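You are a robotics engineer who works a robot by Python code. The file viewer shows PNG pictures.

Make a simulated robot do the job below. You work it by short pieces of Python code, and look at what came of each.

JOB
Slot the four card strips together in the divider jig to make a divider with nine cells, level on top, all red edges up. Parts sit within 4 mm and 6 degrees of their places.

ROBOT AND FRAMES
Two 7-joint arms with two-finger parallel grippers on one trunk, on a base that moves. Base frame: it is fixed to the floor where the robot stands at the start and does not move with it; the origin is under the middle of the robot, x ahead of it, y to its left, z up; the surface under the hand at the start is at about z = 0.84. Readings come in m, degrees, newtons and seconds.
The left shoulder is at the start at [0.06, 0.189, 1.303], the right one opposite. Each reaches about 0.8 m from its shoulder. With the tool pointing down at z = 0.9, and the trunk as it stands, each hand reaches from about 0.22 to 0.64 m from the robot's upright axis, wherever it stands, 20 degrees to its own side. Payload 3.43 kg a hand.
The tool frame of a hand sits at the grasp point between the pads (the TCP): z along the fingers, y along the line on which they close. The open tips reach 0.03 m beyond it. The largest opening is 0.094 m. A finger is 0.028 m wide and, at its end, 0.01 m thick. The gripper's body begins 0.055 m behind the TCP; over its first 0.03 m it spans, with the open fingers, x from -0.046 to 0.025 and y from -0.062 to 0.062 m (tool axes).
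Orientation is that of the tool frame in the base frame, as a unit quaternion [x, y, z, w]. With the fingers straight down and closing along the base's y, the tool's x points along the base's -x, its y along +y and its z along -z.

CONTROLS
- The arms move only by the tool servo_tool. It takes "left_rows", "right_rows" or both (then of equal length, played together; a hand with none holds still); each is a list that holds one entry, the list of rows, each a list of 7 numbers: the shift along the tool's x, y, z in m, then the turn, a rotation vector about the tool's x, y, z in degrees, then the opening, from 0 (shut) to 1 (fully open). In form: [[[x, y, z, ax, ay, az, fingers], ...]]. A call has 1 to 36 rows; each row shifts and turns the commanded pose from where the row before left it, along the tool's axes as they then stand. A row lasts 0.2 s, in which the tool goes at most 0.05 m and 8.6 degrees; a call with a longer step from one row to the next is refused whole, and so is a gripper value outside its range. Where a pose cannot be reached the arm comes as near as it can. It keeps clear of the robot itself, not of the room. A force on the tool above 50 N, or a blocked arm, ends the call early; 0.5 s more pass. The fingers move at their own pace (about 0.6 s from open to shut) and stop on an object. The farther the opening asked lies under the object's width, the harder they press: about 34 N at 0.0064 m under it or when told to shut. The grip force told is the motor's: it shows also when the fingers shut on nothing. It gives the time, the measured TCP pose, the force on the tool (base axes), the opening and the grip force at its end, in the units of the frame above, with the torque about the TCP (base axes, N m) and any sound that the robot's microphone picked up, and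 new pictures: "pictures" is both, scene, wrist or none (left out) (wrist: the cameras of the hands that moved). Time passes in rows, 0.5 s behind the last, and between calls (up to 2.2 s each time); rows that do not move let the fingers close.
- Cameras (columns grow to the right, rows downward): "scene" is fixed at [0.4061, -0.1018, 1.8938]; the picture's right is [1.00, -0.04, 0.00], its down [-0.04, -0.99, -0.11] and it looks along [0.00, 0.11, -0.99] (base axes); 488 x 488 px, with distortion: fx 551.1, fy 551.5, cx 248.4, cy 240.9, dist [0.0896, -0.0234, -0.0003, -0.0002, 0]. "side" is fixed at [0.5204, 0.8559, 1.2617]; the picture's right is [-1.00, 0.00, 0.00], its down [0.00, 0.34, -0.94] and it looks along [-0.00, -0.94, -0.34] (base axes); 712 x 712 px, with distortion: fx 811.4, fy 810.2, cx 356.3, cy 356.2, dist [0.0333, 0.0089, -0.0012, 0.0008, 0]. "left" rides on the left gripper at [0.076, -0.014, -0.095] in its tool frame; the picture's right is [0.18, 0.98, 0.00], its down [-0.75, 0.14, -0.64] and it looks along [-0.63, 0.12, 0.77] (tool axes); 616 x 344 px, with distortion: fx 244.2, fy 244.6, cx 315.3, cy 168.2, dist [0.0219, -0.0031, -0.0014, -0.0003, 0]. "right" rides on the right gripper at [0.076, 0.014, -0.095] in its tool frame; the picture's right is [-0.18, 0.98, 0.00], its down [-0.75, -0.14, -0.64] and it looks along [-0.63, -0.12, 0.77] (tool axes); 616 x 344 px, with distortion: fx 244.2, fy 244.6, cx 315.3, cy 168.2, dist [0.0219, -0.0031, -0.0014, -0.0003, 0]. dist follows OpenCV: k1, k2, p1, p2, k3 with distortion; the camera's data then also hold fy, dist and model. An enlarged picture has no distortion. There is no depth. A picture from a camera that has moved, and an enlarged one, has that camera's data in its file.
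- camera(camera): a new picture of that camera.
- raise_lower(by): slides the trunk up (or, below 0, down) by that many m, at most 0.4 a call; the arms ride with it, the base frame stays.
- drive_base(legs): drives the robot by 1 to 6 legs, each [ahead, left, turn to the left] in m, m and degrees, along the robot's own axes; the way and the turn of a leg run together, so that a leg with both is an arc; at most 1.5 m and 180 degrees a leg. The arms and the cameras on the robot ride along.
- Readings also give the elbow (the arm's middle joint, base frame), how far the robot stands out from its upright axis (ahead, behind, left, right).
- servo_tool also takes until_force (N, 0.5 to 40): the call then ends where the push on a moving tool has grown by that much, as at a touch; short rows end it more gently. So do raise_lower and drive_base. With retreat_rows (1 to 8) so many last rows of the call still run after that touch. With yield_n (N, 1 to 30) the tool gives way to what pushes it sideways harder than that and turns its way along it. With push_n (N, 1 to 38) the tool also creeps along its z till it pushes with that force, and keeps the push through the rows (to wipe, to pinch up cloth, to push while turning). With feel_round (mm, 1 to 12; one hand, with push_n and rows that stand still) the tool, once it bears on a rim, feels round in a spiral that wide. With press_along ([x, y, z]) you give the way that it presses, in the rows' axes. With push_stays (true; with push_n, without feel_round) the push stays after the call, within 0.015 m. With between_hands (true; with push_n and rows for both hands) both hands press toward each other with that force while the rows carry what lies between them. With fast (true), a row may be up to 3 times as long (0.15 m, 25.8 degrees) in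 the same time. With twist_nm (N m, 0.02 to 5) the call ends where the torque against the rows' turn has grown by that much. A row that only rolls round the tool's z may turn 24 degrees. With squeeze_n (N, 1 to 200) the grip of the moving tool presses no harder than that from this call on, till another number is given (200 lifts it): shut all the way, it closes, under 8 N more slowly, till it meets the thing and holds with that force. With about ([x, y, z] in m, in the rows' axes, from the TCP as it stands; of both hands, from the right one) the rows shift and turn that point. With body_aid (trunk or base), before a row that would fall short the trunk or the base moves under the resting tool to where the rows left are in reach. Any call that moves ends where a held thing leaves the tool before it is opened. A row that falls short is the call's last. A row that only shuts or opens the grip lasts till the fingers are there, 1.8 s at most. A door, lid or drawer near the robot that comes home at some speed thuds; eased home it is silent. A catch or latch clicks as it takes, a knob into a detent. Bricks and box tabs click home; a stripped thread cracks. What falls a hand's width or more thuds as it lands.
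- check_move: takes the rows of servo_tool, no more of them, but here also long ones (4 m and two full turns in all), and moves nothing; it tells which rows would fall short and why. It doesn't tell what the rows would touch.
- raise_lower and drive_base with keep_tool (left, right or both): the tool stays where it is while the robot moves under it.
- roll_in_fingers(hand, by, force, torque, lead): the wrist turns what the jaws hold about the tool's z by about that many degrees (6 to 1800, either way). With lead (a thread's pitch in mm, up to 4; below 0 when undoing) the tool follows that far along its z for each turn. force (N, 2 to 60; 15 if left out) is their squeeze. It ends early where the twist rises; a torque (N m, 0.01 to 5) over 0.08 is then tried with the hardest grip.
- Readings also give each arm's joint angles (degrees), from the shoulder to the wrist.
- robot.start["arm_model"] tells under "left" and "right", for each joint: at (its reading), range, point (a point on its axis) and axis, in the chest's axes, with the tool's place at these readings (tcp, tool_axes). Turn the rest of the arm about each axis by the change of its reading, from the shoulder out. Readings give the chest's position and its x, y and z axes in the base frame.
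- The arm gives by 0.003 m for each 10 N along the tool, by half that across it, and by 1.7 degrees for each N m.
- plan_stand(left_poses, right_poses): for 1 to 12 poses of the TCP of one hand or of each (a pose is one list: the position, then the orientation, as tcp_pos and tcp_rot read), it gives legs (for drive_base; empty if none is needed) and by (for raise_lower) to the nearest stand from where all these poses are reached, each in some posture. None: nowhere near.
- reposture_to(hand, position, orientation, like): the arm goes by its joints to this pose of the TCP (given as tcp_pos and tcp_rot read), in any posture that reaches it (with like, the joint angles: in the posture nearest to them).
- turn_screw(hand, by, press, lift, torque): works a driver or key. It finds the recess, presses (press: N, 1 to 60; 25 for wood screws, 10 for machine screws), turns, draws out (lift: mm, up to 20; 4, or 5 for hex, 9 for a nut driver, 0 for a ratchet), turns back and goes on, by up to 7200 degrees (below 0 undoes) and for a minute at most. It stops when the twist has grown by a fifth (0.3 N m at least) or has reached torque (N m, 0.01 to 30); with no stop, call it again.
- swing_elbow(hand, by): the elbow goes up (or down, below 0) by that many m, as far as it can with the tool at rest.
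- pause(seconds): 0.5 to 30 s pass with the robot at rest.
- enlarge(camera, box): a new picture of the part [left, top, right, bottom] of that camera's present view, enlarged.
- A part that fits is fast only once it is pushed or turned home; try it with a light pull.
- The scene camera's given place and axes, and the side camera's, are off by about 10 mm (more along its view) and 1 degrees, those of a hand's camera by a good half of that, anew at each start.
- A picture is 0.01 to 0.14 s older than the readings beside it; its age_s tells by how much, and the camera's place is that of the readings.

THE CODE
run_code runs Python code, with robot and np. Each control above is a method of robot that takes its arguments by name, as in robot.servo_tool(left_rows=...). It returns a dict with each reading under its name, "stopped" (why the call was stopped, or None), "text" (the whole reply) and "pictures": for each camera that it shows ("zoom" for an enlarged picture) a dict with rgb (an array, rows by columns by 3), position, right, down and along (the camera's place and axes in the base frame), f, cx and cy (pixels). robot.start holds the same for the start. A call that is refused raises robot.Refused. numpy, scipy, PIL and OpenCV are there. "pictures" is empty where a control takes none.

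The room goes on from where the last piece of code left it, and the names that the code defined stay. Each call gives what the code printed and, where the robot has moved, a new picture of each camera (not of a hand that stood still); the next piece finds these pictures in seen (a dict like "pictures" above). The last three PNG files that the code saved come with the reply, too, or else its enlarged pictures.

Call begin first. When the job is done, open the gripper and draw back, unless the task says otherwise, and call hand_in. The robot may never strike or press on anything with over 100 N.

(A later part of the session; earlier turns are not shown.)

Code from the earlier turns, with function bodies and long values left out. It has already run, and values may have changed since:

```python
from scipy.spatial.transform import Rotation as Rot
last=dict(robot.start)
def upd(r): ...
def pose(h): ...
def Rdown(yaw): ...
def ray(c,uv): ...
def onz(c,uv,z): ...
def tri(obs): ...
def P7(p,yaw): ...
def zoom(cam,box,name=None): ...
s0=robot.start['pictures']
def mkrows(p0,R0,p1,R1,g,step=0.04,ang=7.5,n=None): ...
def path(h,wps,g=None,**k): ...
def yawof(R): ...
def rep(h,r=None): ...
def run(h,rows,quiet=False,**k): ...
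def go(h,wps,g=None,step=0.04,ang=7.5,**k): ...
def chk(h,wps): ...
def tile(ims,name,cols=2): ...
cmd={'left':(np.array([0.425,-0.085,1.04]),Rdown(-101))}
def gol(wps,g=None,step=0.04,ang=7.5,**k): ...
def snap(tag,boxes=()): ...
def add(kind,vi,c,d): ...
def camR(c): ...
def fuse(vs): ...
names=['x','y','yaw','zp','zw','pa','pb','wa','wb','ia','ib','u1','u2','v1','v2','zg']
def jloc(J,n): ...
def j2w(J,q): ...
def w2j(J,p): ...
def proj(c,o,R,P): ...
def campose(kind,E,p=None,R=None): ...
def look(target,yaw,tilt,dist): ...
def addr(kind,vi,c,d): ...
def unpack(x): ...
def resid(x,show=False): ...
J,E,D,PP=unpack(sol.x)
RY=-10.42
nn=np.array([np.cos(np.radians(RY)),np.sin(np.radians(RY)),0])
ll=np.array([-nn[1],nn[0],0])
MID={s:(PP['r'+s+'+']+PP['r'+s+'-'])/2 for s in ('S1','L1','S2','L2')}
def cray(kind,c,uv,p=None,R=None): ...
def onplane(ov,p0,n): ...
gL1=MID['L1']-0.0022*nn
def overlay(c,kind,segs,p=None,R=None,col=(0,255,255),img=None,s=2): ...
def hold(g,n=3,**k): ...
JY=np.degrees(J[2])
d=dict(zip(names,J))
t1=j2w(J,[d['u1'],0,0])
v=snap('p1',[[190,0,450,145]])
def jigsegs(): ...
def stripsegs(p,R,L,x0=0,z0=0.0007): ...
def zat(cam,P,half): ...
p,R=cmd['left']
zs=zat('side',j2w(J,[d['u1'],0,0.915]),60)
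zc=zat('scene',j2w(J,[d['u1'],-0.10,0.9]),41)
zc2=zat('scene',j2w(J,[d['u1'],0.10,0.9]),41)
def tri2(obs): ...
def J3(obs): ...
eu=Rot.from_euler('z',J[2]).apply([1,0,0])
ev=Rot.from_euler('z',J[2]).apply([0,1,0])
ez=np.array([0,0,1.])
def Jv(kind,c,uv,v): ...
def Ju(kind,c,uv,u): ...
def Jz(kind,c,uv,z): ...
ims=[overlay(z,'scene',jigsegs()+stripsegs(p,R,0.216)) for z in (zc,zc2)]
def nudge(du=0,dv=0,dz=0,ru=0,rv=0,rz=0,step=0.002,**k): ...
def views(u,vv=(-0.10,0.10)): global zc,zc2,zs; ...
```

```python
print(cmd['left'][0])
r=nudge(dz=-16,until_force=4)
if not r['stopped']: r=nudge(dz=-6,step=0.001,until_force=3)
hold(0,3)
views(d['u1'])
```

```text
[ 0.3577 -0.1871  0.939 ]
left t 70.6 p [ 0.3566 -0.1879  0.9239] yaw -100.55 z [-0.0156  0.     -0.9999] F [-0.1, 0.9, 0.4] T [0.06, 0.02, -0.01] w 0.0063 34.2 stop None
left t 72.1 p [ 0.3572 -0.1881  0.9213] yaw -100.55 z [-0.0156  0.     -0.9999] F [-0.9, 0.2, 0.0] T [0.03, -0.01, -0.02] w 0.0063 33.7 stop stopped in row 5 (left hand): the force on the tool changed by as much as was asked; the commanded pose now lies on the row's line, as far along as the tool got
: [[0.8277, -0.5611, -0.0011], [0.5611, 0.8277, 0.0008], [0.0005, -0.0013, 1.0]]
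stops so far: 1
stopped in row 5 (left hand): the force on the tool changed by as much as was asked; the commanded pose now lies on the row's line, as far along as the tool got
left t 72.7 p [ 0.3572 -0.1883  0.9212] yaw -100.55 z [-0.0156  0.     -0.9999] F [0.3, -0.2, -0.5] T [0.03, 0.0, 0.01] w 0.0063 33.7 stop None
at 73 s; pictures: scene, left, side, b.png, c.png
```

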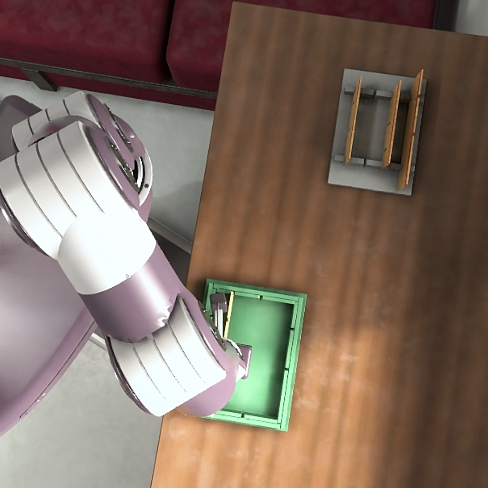

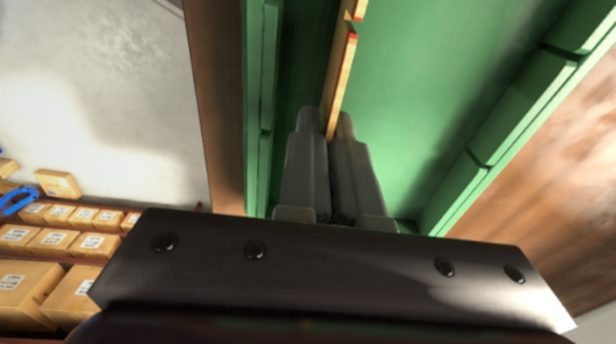

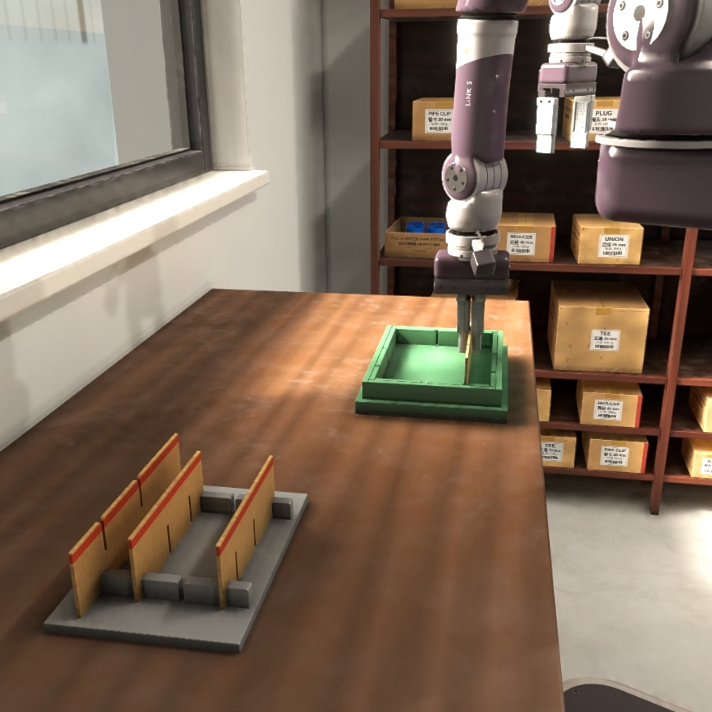

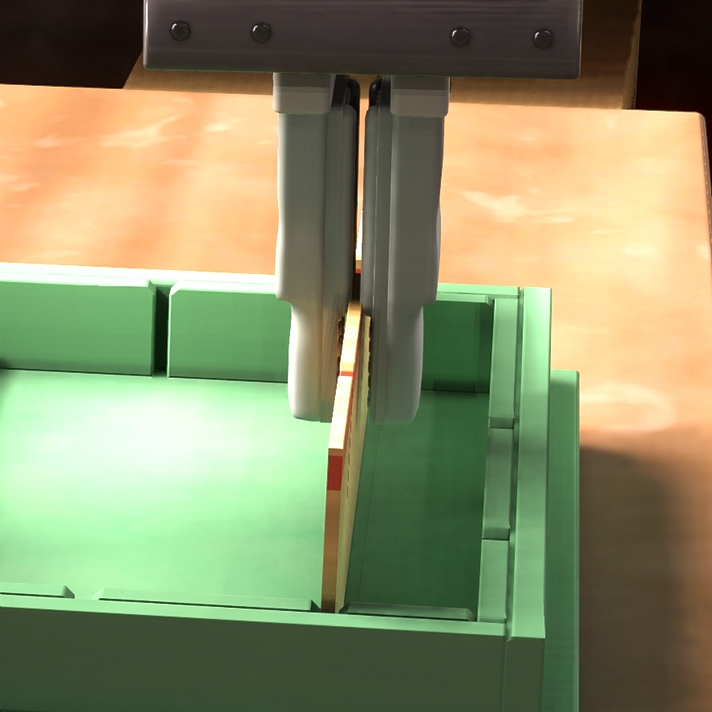

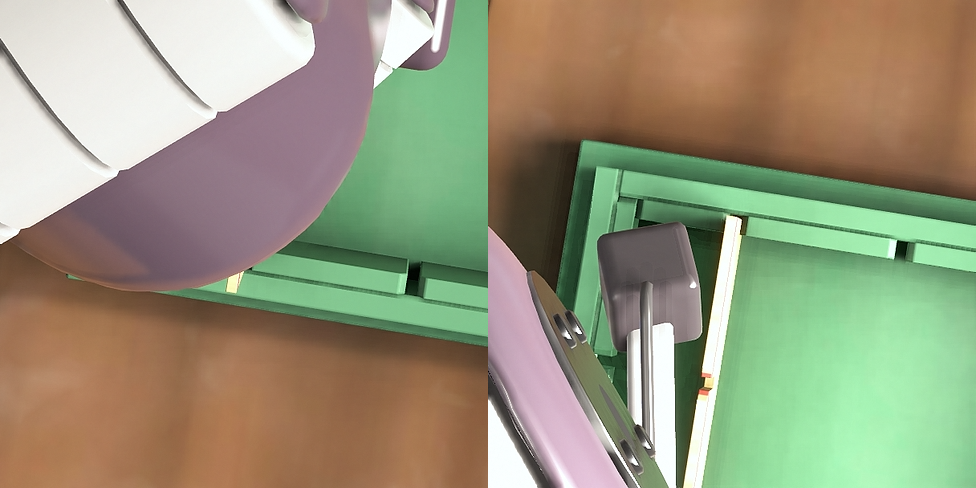

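```python
print('N top',J3([('side',zs,(335,449)),('scene',zc2,(733-488,215))]))
cmd['left']=(np.array([0.3577,-0.1871,0.9205]),Rot.from_rotvec(np.radians(0.9*ev))*Rdown(JY-90))
def nudge(du=0,dv=0,dz=0,ru=0,rv=0,rz=0,step=0.002,**k):
    p,R=cmd['left'];q=p+(du*eu+dv*ev+dz*ez)*1e-3;S=Rot.from_rotvec(np.radians(ru*eu+rv*ev+rz*ez))*R
    r=gol([(q,S)],step=step,**k)
    if r['stopped'] and "row's line" in r['stopped']:
        t=np.clip((pose('left')[0]-p)@(q-p)/((q-p)@(q-p)),0,1);cmd['left']=(p+t*(q-p),R)
    return r
hold(0.12,2);hold(0.2,2)
nudge(dz=45,step=0.01)
gol([([t1[0],t1[1],1.02],JY-90)],step=0.03)
gL2=MID['L2']+0.0006*nn
gol([([0.55,0.02,1.03],-100.5),([gL2[0],gL2[1],1.0],RY-90)],step=0.035)
gol([([gL2[0],gL2[1],0.947],RY-90)],step=0.015)
v=snap('g2',[[190,0,450,145]])
p,R=cmd['left']
rs=[(PP['r'+s+'+'],PP['r'+s+'-']) for s in ('S1','S2','L2')]
tile([overlay(v['z'][0],'left',rs,p,R)],'a',1)
zj=zoom('scene',[170,270,330,440],'b')
```

```text
N top (array([-41.7639, 107.8455, 921.0037]), np.float64(0.08))
left t 73.5 p [ 0.3567 -0.1873  0.9213] yaw -100.55 z [-0.0169  0.0016 -0.9999] F [0.2, 0.3, 0.3] T [-0.02, 0.01, 0.02] w 0.0113 0.1 stop None
left t 74.3 p [ 0.357  -0.1875  0.9216] yaw -100.46 z [-0.0154  0.0028 -0.9999] F [1.0, -0.2, 0.2] T [0.02, -0.02, 0.02] w 0.0193 0.0 stop None
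left t 75.8 p [ 0.3562 -0.1864  0.9666] yaw -100.46 z [-0.0154  0.0028 -0.9999] F [-0.7, -0.7, 0.1] T [-0.01, -0.01, 0.01] w 0.0193 0.1 stop None
left t 76.7 p [ 0.3568 -0.1875  1.022 ] yaw -100.55 z [-0.0015 -0.0013 -1.    ] F [0.3, 0.3, -0.2] T [-0.01, -0.02, 0.0] w 0.0193 0.1 stop None
left t 81.3 p [0.7169 0.2079 0.9993] yaw -100.55 z [-0.0028  0.0003 -1.    ] F [-0.1, 0.2, 0.3] T [0.0, 0.01, 0.0] w 0.0193 0.1 stop None
left t 82.5 p [0.7173 0.207  0.9464] yaw -100.55 z [-0.0031 -0.0026 -1.    ] F [0.7, -0.5, 0.4] T [0.02, 0.02, 0.03] w 0.0193 0.1 stop None
g2 read-cmd [-0.4026 -1.4968 -0.3   ] cam-cmd [-0.1794 -0.5427 -0.2819] rot [-0.1614  0.0147 -0.1303] chest [0.0674, -0.0512, 1.2978]
at 83 s; pictures: scene, left, side, a.png, b.png
```

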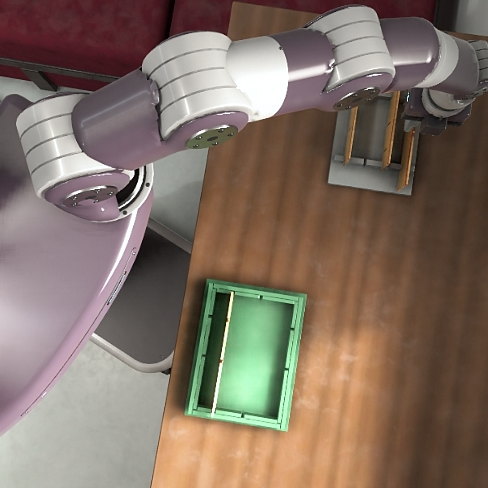

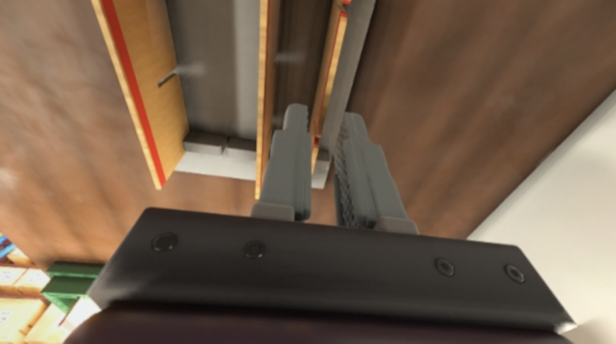

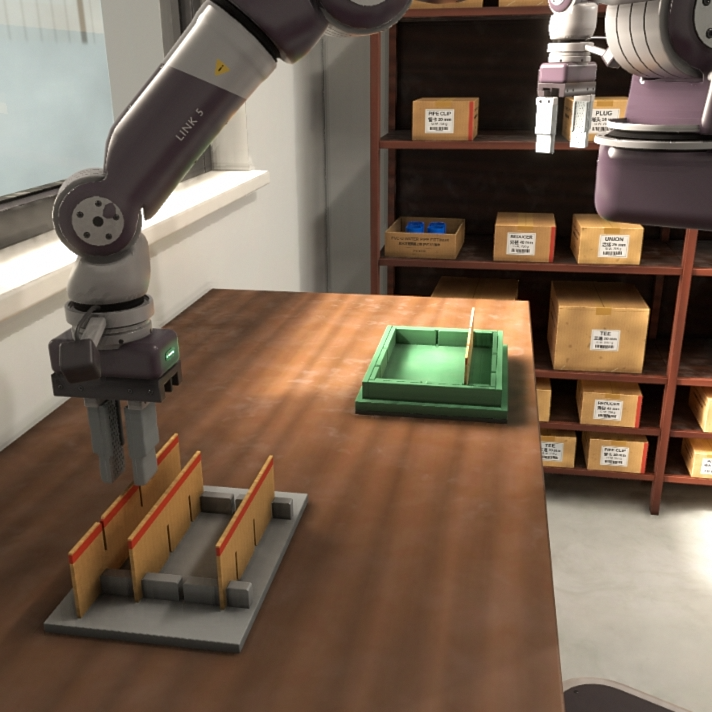

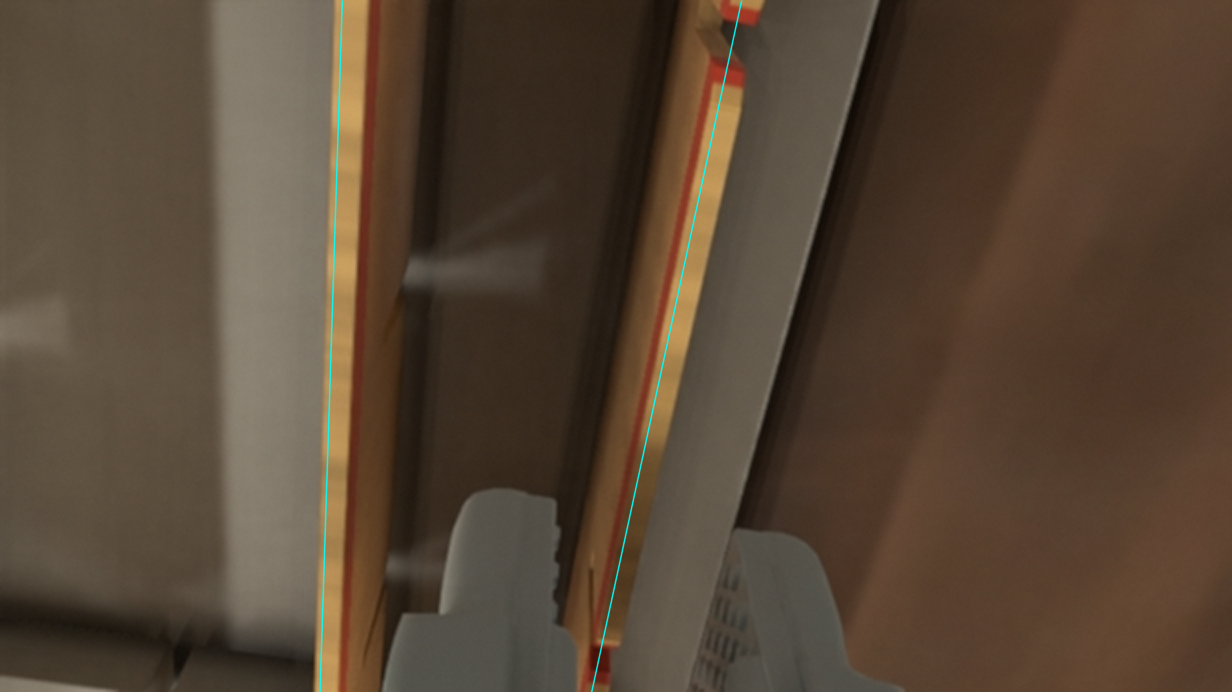

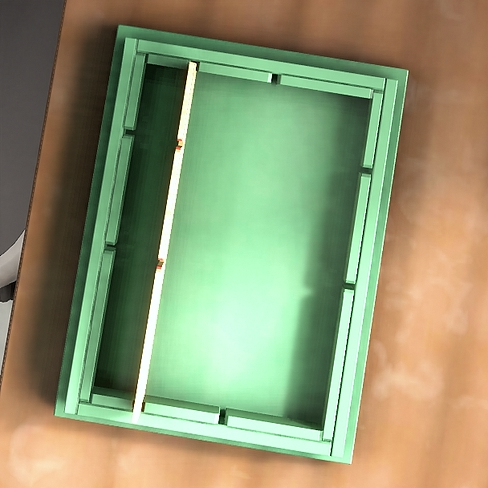

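```python
gol([([gL2[0],gL2[1],0.911],RY-90)],step=0.01)
hold(0.09,3);hold(0.0,4)
assert last['left_finger_force']>20
gol([([gL2[0],gL2[1],0.935],RY-90)],step=0.005)
gol([([gL2[0],gL2[1],1.02],RY-90)],step=0.02)
t2=j2w(J,[d['u2'],0,0])
gol([([0.55,0.02,1.025],-100.5),([t2[0],t2[1],1.02],JY-90)],step=0.03,ang=6)
gol([([t2[0],t2[1],0.952],JY-90)],step=0.015)
v=snap('p2',[[190,0,450,145]])
p,R=cmd['left']
views(d['u2'])
tile([overlay(v['z'][0],'left',jigsegs()+stripsegs(p,R,0.216),p,R)],'a',1)
```

```text
left t 84.2 p [0.7168 0.2084 0.9118] yaw -100.55 z [-0.0031 -0.0026 -1.    ] F [-0.4, 0.5, -0.4] T [0.0, -0.03, 0.03] w 0.0193 0.1 stop None
left t 85.1 p [0.7177 0.2068 0.9127] yaw -100.55 z [-0.0031 -0.0026 -1.    ] F [0.2, 0.2, 0.7] T [0.0, 0.01, -0.02] w 0.0084 0.1 stop None
left t 86.7 p [0.718  0.207  0.9124] yaw -100.55 z [-0.0044 -0.001  -1.    ] F [0.0, -0.1, -0.1] T [0.0, -0.03, 0.01] w 0.0055 33.7 stop None
left t 88.2 p [0.7183 0.2077 0.9345] yaw -100.55 z [-0.0044 -0.001  -1.    ] F [-0.7, -0.4, -0.8] T [-0.01, -0.01, -0.01] w 0.0055 34.1 stop None
left t 89.6 p [0.7171 0.2077 1.0198] yaw -100.55 z [-0.0044 -0.001  -1.    ] F [0.0, -0.7, 0.3] T [0.02, 0.0, 0.03] w 0.0055 34.1 stop None
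left t 94.2 p [ 0.4082 -0.1961  1.0192] yaw -100.55 z [-0.0044 -0.001  -1.    ] F [-0.4, -0.2, 0.2] T [-0.05, 0.01, 0.0] w 0.0055 34.2 stop None
left t 95.8 p [ 0.408  -0.1982  0.9532] yaw -100.46 z [-0.0031 -0.0026 -1.    ] F [0.0, -0.3, -0.1] T [-0.03, -0.02, 0.01] w 0.0055 33.8 stop None
p2 read-cmd [-0.5168 -1.6848  1.2   ] cam-cmd [-1.0825 -0.3601  0.4803] rot [-0.0585  0.2495 -0.0587] chest [0.0663, -0.052, 1.2982]
at 96 s; pictures: scene, left, side, b.png, c.png, a.png
```

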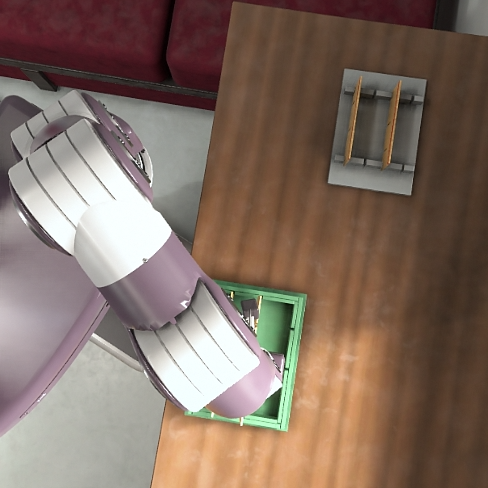

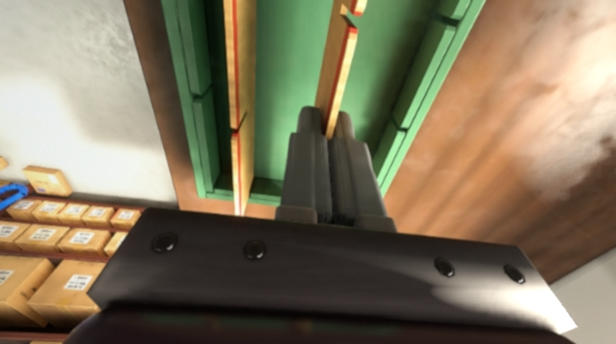

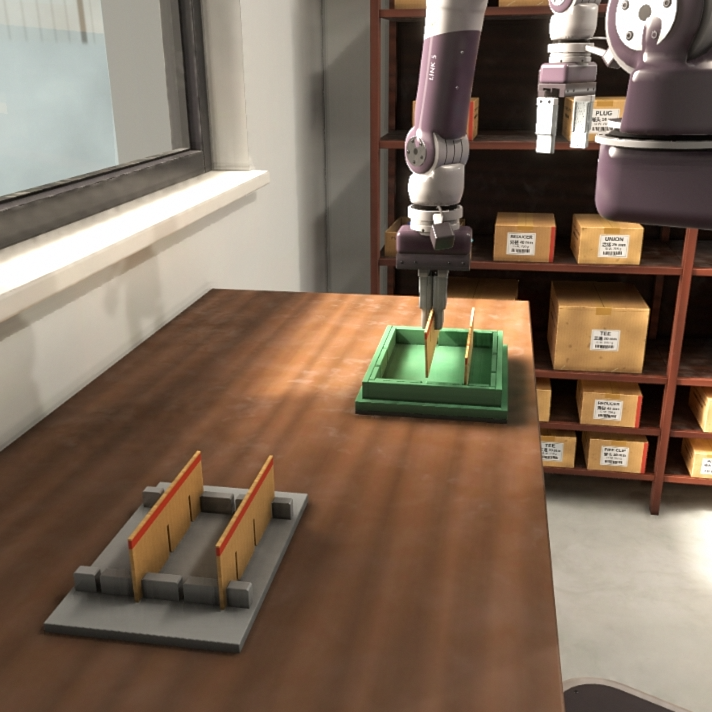

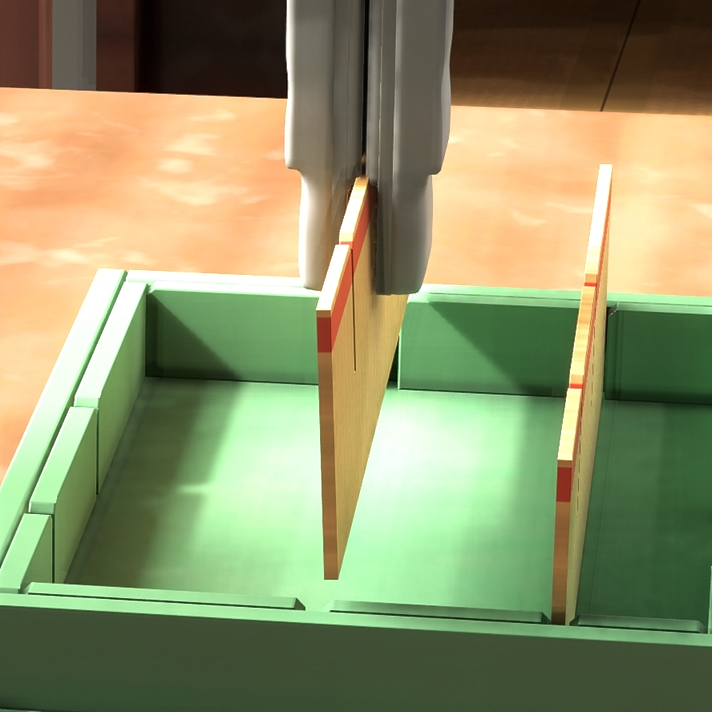

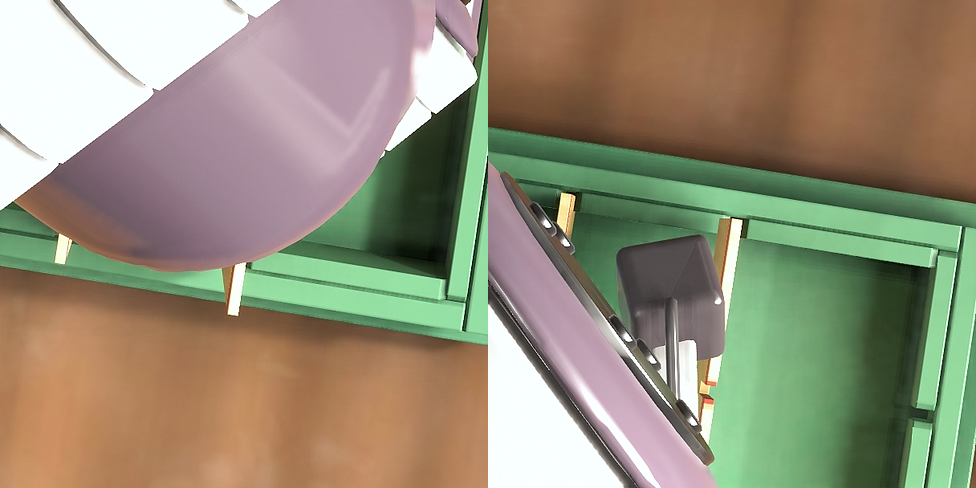

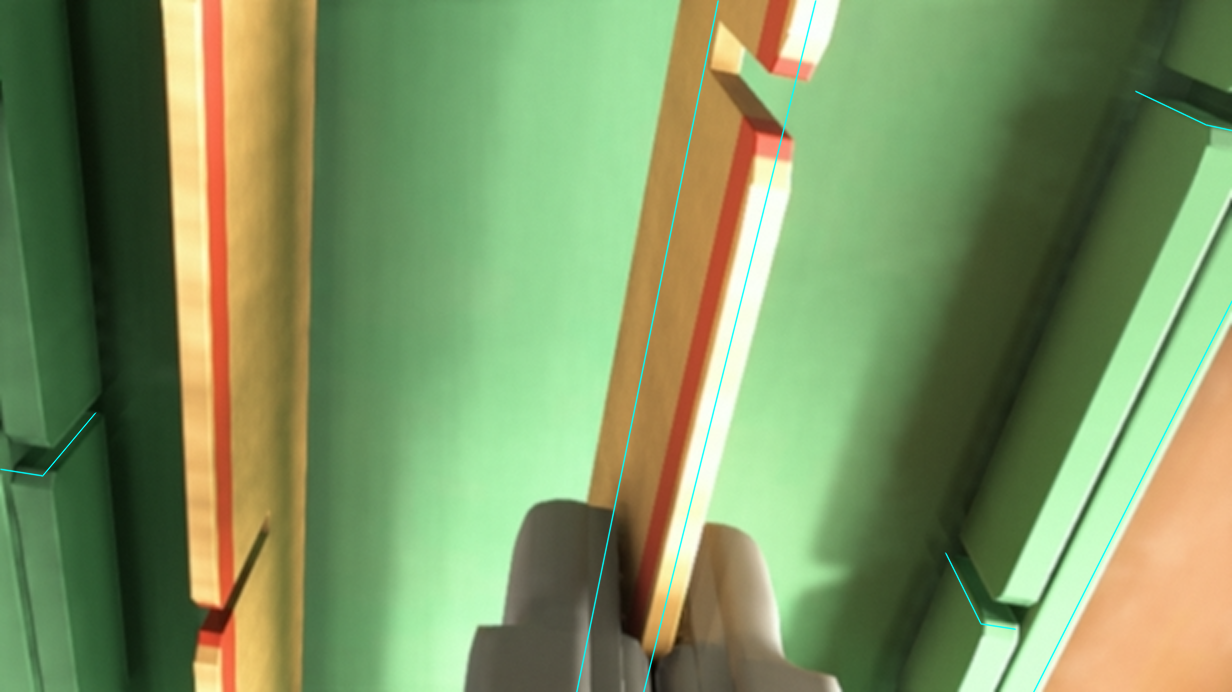

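```python
Nt=J3([('side',zs,(323,310)),('scene',zc2,(737-488,219))]);print('N top',Nt)
print('S top',Jz('scene',zc,(233,315),0.9525))
print('N bot',Jv('side',zs,(331,579),0.108),'N groove',Jv('side',zs,(315,611),0.106))
print('L1 Ntop',J3([('side',zs,(565,460)),('scene',zc2,(566-488,193))]),'Stop',J3([('side',zs,(605,165)),('scene',zc,(60,263))]))
tile([overlay(zs,'side',jigsegs()+stripsegs(p,R,0.216))[200:1424,400:1200]],'b',1)
```

```text
N top (array([  9.1198, 107.2687, 951.3535]), np.float64(0.09))
S top [   9.2484 -108.5972  952.5   ]
N bot [  6.2407 108.     891.9015] N groove [  9.651  106.     883.6107]
L1 Ntop (array([-41.7599, 107.3188, 921.053 ]), np.float64(0.08)) Stop (array([ -41.6364, -108.9027,  920.601 ]), np.float64(0.25))
at 96 s; pictures: b.png
```

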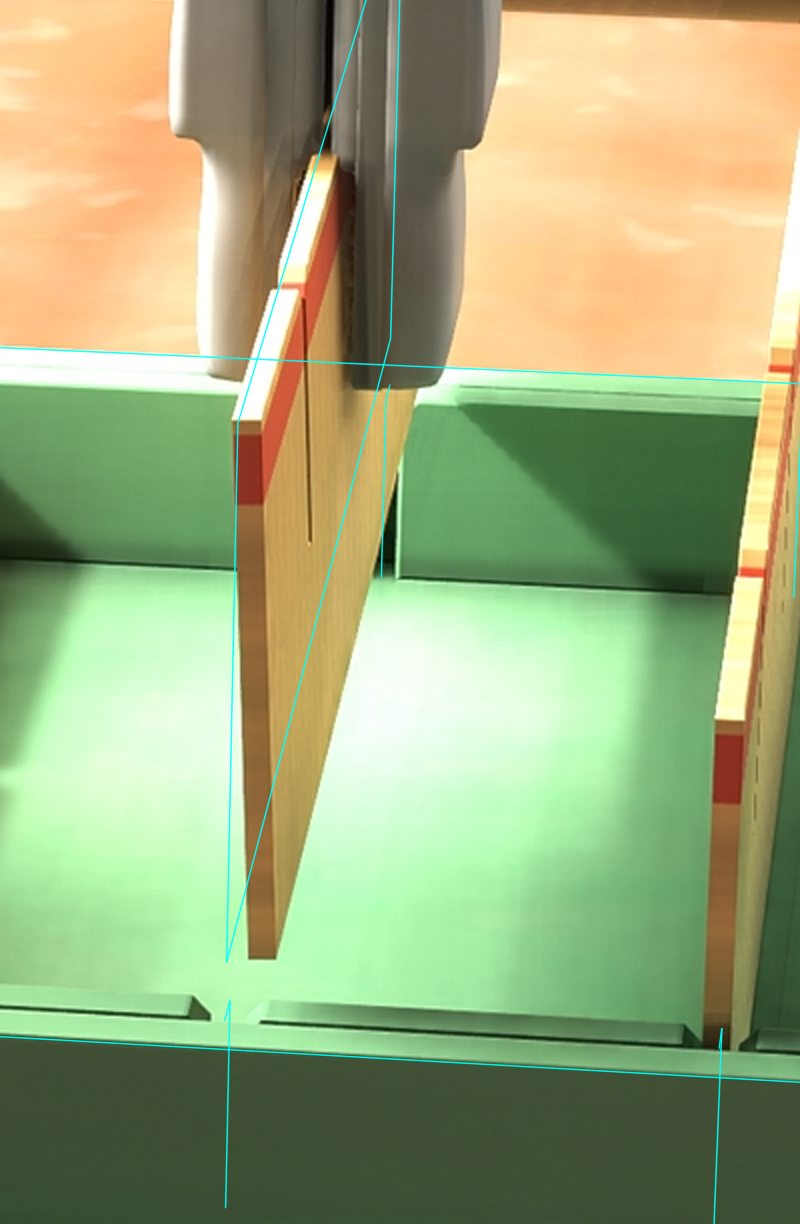

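```python
nudge(rv=-2.8,du=0.8,dv=0.4)
nudge(dz=-3)
hold(0,2)
views(d['u2'])
```

```text
left t 97.0 p [ 0.4086 -0.1979  0.9519] yaw -100.64 z [ 0.0474 -0.0101 -0.9988] F [-0.7, -0.3, 0.0] T [-0.02, 0.01, 0.02] w 0.0055 33.9 stop None
left t 97.8 p [ 0.4094 -0.1973  0.9503] yaw -100.64 z [ 0.0445 -0.0098 -0.999 ] F [-0.7, -0.1, -0.1] T [0.04, -0.04, -0.01] w 0.0055 33.9 stop None
left t 98.2 p [ 0.4093 -0.1972  0.9504] yaw -100.63 z [ 0.0471 -0.0129 -0.9988] F [0.3, -0.2, -0.1] T [0.01, -0.05, 0.02] w 0.0055 34.1 stop None
at 98 s; pictures: scene, left, side, b.png, c.png
```

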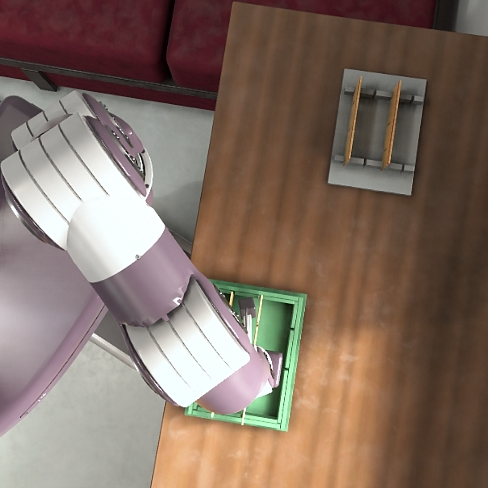

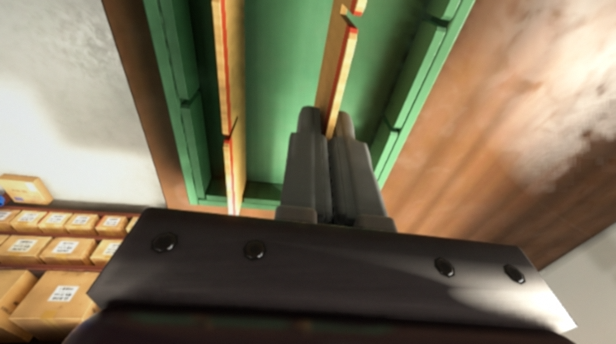

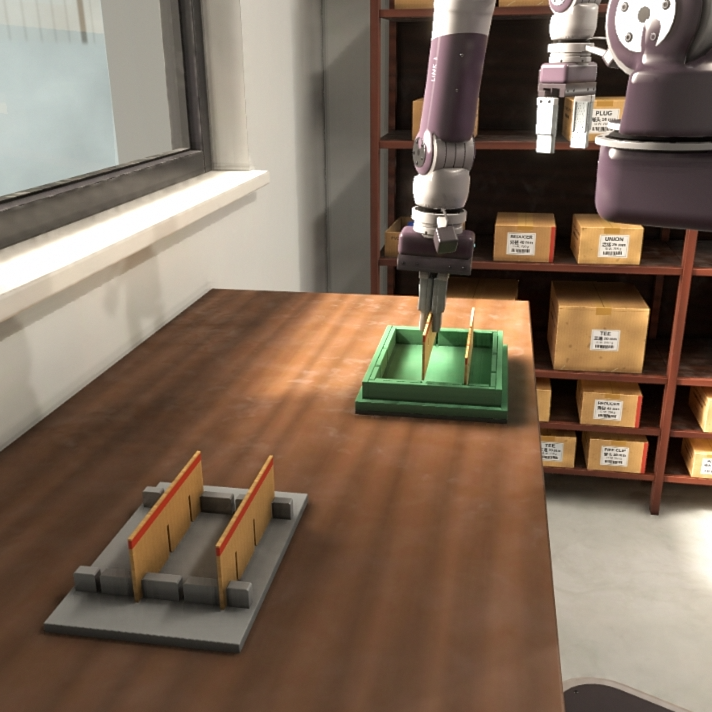

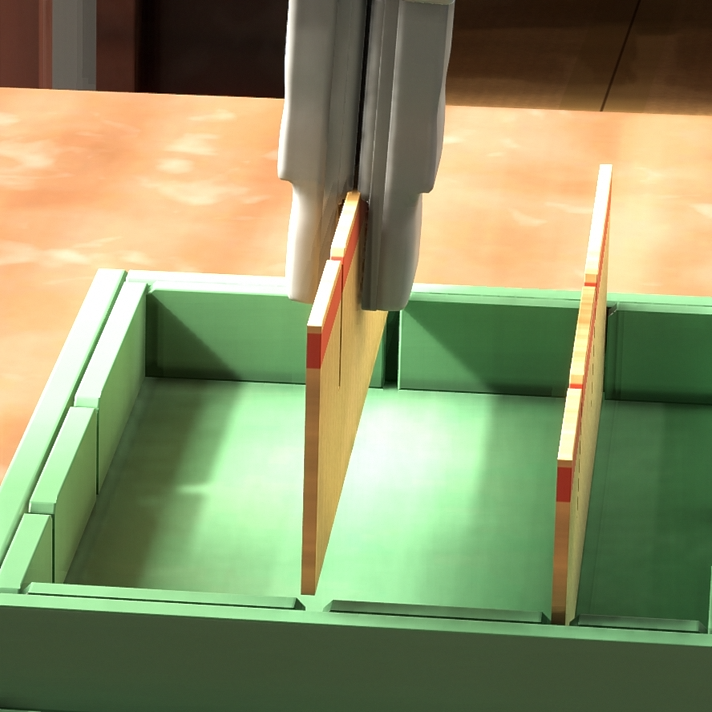

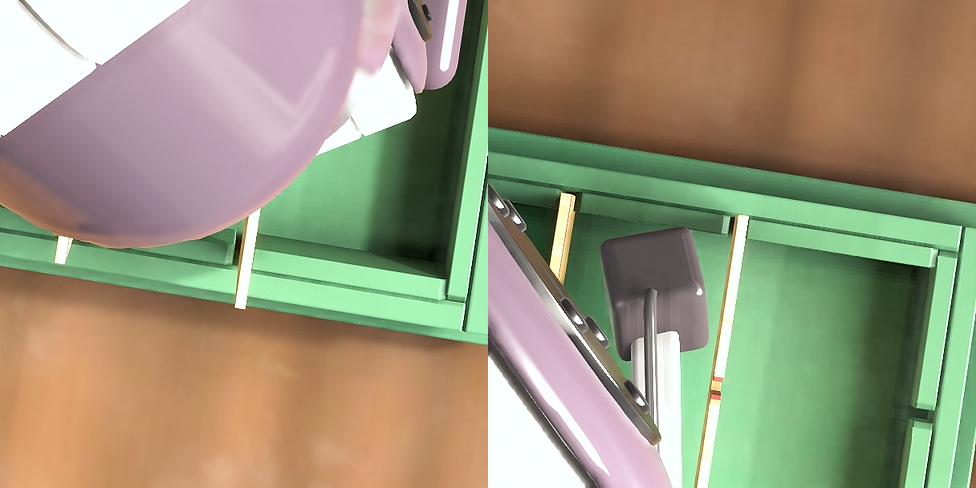

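```python
Nt=J3([('side',zs,(314,327)),('scene',zc2,(743-488,216))]);print('N top',Nt)
St=Jz('scene',zc,(240,308),0.949);print('S top',St)
Nb=Jv('side',zs,(308,594),0.108);print('N bot',Nb)
du=9.9-(Nb[0]+(St[0]-Nt[0][0])/2); dv=-0.3-(Nt[0][1]+St[1])/2; print(du,dv)
nudge(du=du,dv=dv);hold(0,2)
views(d['u2'])
```

```text
N top (array([ 10.781 , 108.4268, 947.9424]), np.float64(0.11))
S top [  10.9447 -107.1721  949.    ]
N bot [ 11.0328 108.     888.2032]
-1.214603406012813 -0.9273714458291977
left t 98.9 p [ 0.4067 -0.1977  0.9495] yaw -100.63 z [ 0.0471 -0.0129 -0.9988] F [0.7, 0.1, 0.5] T [0.01, 0.02, 0.01] w 0.0055 33.8 stop None
left t 99.3 p [ 0.4066 -0.1977  0.9495] yaw -100.63 z [ 0.0458 -0.0114 -0.9989] F [-0.3, -0.3, -0.2] T [0.03, -0.02, 0.01] w 0.0055 33.5 stop None
at 99 s; pictures: scene, side, b.png, c.png
```

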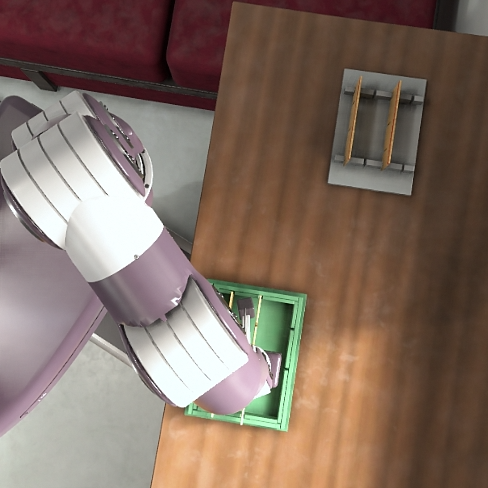

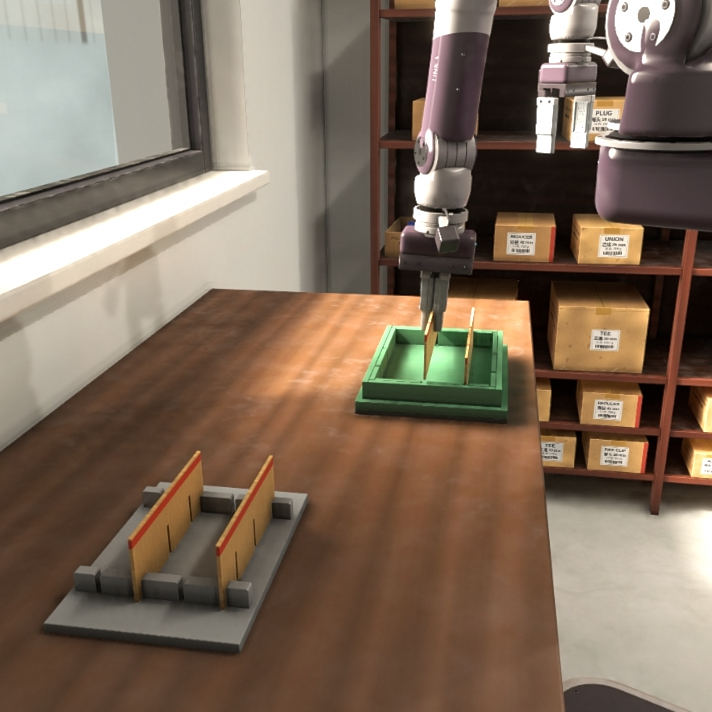

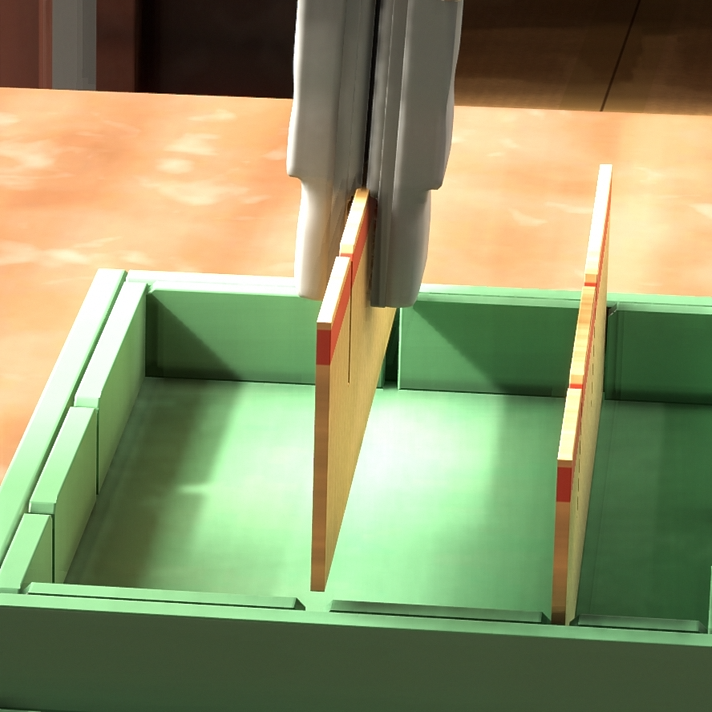

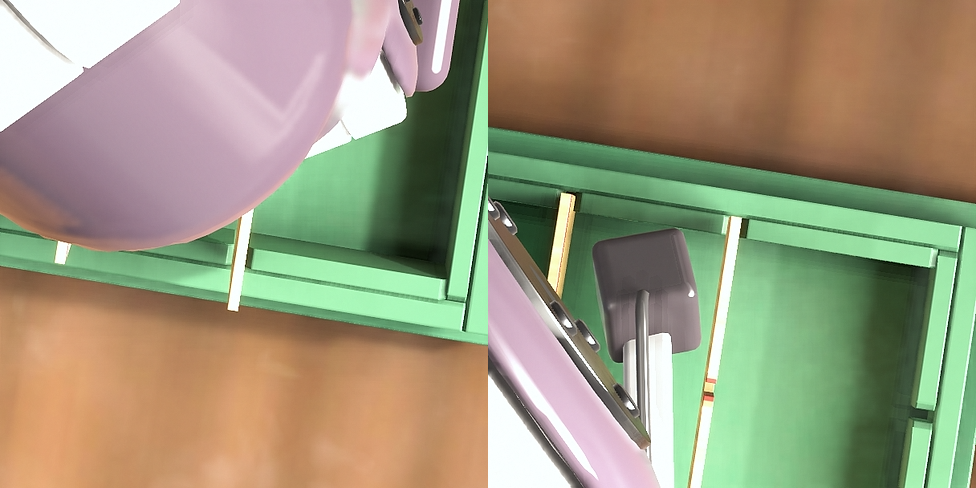

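```python
r=nudge(du=0.5,dz=-2)
r=nudge(dz=-9,until_force=3)
if not r['stopped']: r=nudge(dz=-14,until_force=4)
if not r['stopped']: r=nudge(dz=-7,step=0.001,until_force=3)
hold(0,3);print(cmd['left'][0])
views(d['u2'])
```

```text
left t 100.1 p [ 0.4088 -0.1966  0.9469] yaw -100.63 z [ 0.0458 -0.0114 -0.9989] F [0.9, -0.9, -0.7] T [0.0, 0.03, -0.03] w 0.0055 33.7 stop None
left t 101.4 p [ 0.4092 -0.1971  0.9381] yaw -100.64 z [ 0.0445 -0.0098 -0.999 ] F [0.1, 0.1, -1.2] T [0.0, 0.02, -0.04] w 0.0055 33.8 stop None
left t 103.5 p [ 0.408  -0.1979  0.9255] yaw -100.63 z [ 0.0471 -0.0129 -0.9988] F [-0.4, 0.5, 0.8] T [-0.01, -0.02, 0.01] w 0.0055 34.1 stop None
left t 105.0 p [ 0.4084 -0.1975  0.9223] yaw -100.63 z [ 0.0458 -0.0114 -0.9989] F [1.1, 0.3, -0.3] T [0.02, 0.0, 0.01] w 0.0055 34.0 stop stopped in row 5 (left hand): the force on the tool changed by as much as was asked; the commanded pose now lies on the row's line, as far along as the tool got
: [[0.8277, -0.5611, -0.0015], [0.5612, 0.8277, 0.0007], [0.0008, -0.0014, 1.0]]
stops so far: 1
stopped in row 5 (left hand): the force on the tool changed by as much as was asked; the commanded pose now lies on the row's line, as far along as the tool got
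left t 105.7 p [ 0.4075 -0.198   0.9216] yaw -100.64 z [ 0.0474 -0.0101 -0.9988] F [-0.6, 0.0, 1.3] T [0.02, 0.01, 0.0] w 0.0055 33.4 stop None
[ 0.4087 -0.1972  0.9223]
at 106 s; pictures: scene, left, side, b.png, c.png
```

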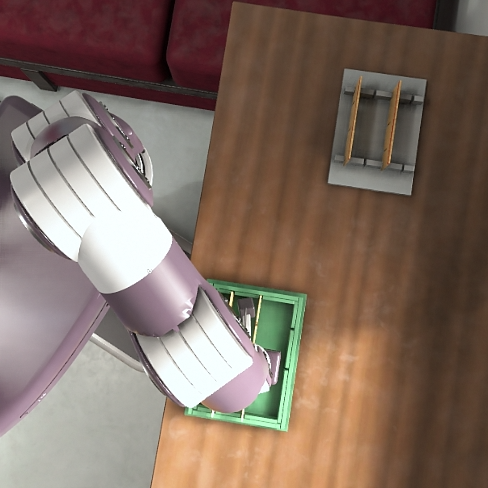

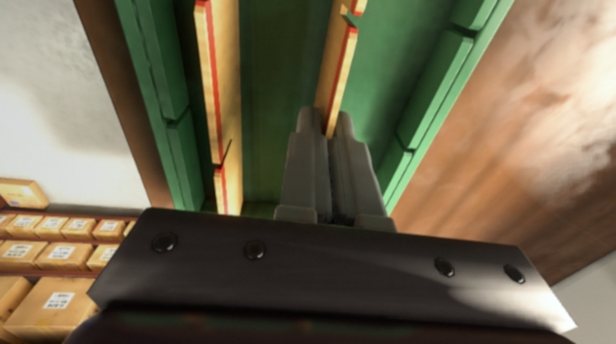

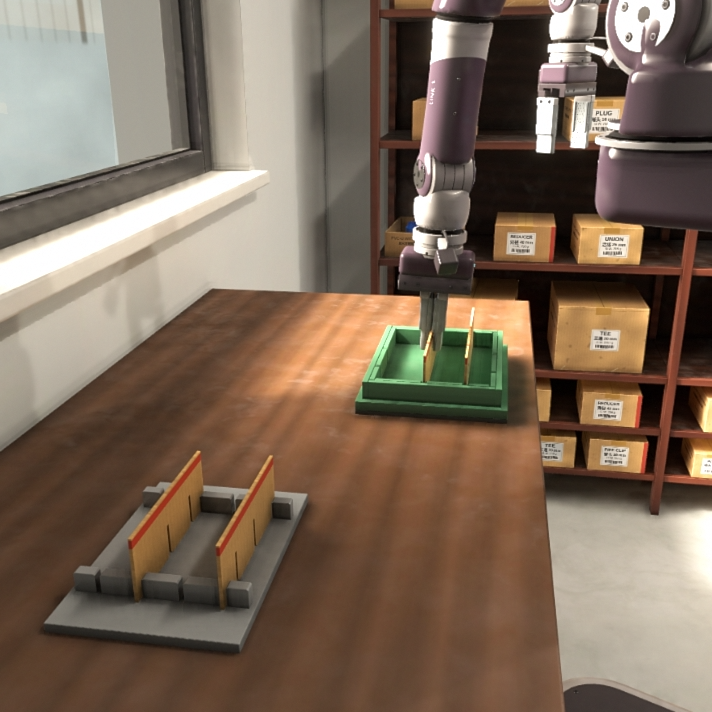

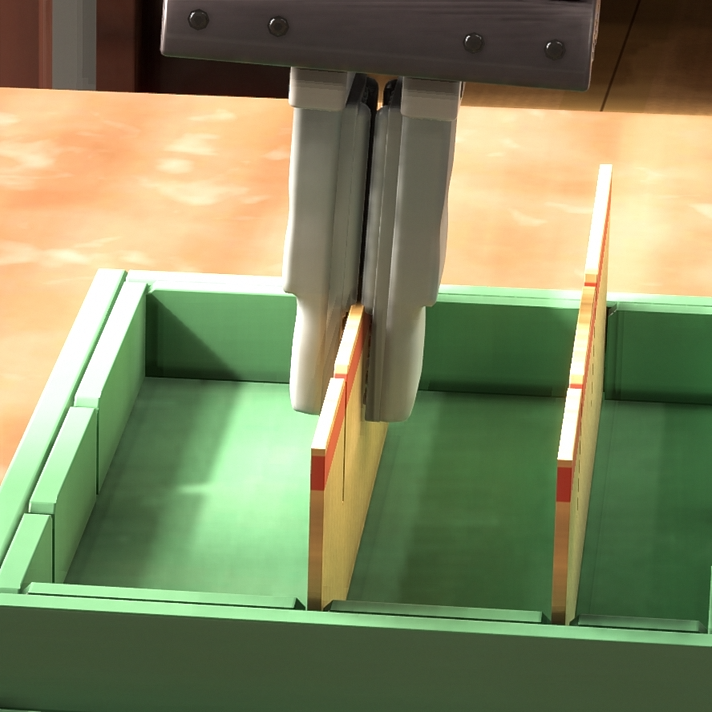

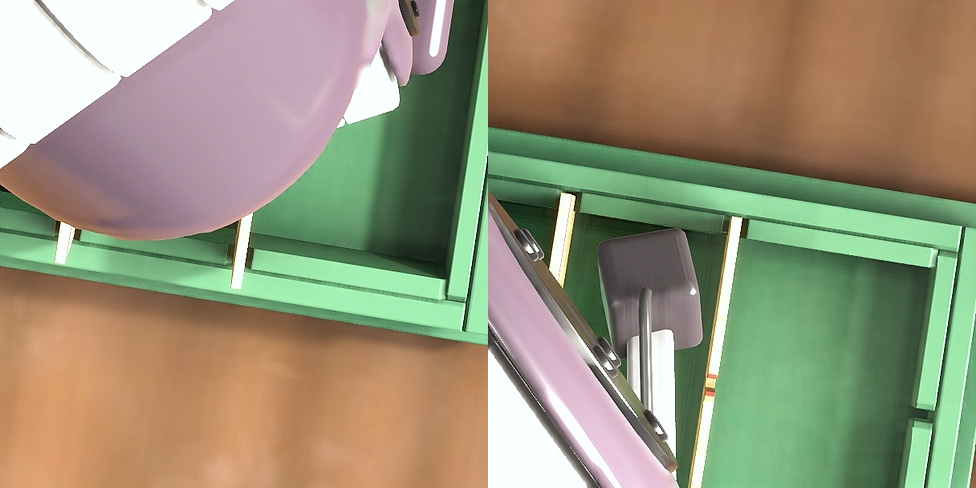

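```python
print('N top',J3([('side',zs,(318,449)),('scene',zc2,(737-488,217))]))
hold(0.12,2);hold(0.2,2)
nudge(dz=45,step=0.01)
gol([([t2[0],t2[1],1.02],JY-90)],step=0.03,quiet=True)
gS1=MID['S1']+0.0003*nn+0.016*ll
gol([([0.53,0.02,1.03],-100.5),([gS1[0],gS1[1],1.0],RY-90)],step=0.035)
gol([([gS1[0],gS1[1],0.947],RY-90)],step=0.015)
v=snap('g3',[[190,0,450,145]])
p,R=cmd['left']
rs=[(PP['r'+s+'+'],PP['r'+s+'-']) for s in ('S1','S2')]
tile([overlay(v['z'][0],'left',rs,p,R)],'a',1)
zj=zoom('scene',[170,270,330,440],'b')
```

```text
N top (array([  9.4919, 108.1717, 921.0081]), np.float64(0.06))
left t 106.5 p [ 0.4079 -0.1981  0.9219] yaw -100.64 z [ 0.0445 -0.0098 -0.999 ] F [-0.3, 0.2, 1.0] T [0.02, 0.02, -0.01] w 0.0114 0.0 stop None
left t 107.3 p [ 0.4077 -0.1984  0.9214] yaw -100.64 z [ 0.0461 -0.0086 -0.9989] F [-0.4, 0.6, -0.3] T [0.01, 0.01, 0.0] w 0.0183 0.0 stop None
left t 108.7 p [ 0.4078 -0.198   0.968 ] yaw -100.64 z [ 0.0474 -0.0101 -0.9988] F [0.5, -0.4, -0.5] T [-0.03, 0.02, -0.01] w 0.0183 0.1 stop None
left t 113.6 p [0.6162 0.2439 1.    ] yaw -100.55 z [-0.0005 -0.0056 -1.    ] F [0.0, -0.1, -1.2] T [0.01, 0.0, 0.01] w 0.0183 0.0 stop None
left t 115.0 p [0.6148 0.2474 0.947 ] yaw -100.55 z [-0.0005 -0.0056 -1.    ] F [0.0, -0.2, -0.4] T [0.0, 0.05, -0.03] w 0.0183 0.1 stop None
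g3 read-cmd [0.8058 0.9984 0.1   ] cam-cmd [-0.2957  0.6858 -0.163 ] rot [-0.3228  0.0294 -0.1303] chest [0.0677, -0.0504, 1.3018]
at 115 s; pictures: scene, left, side, a.png, b.png
```

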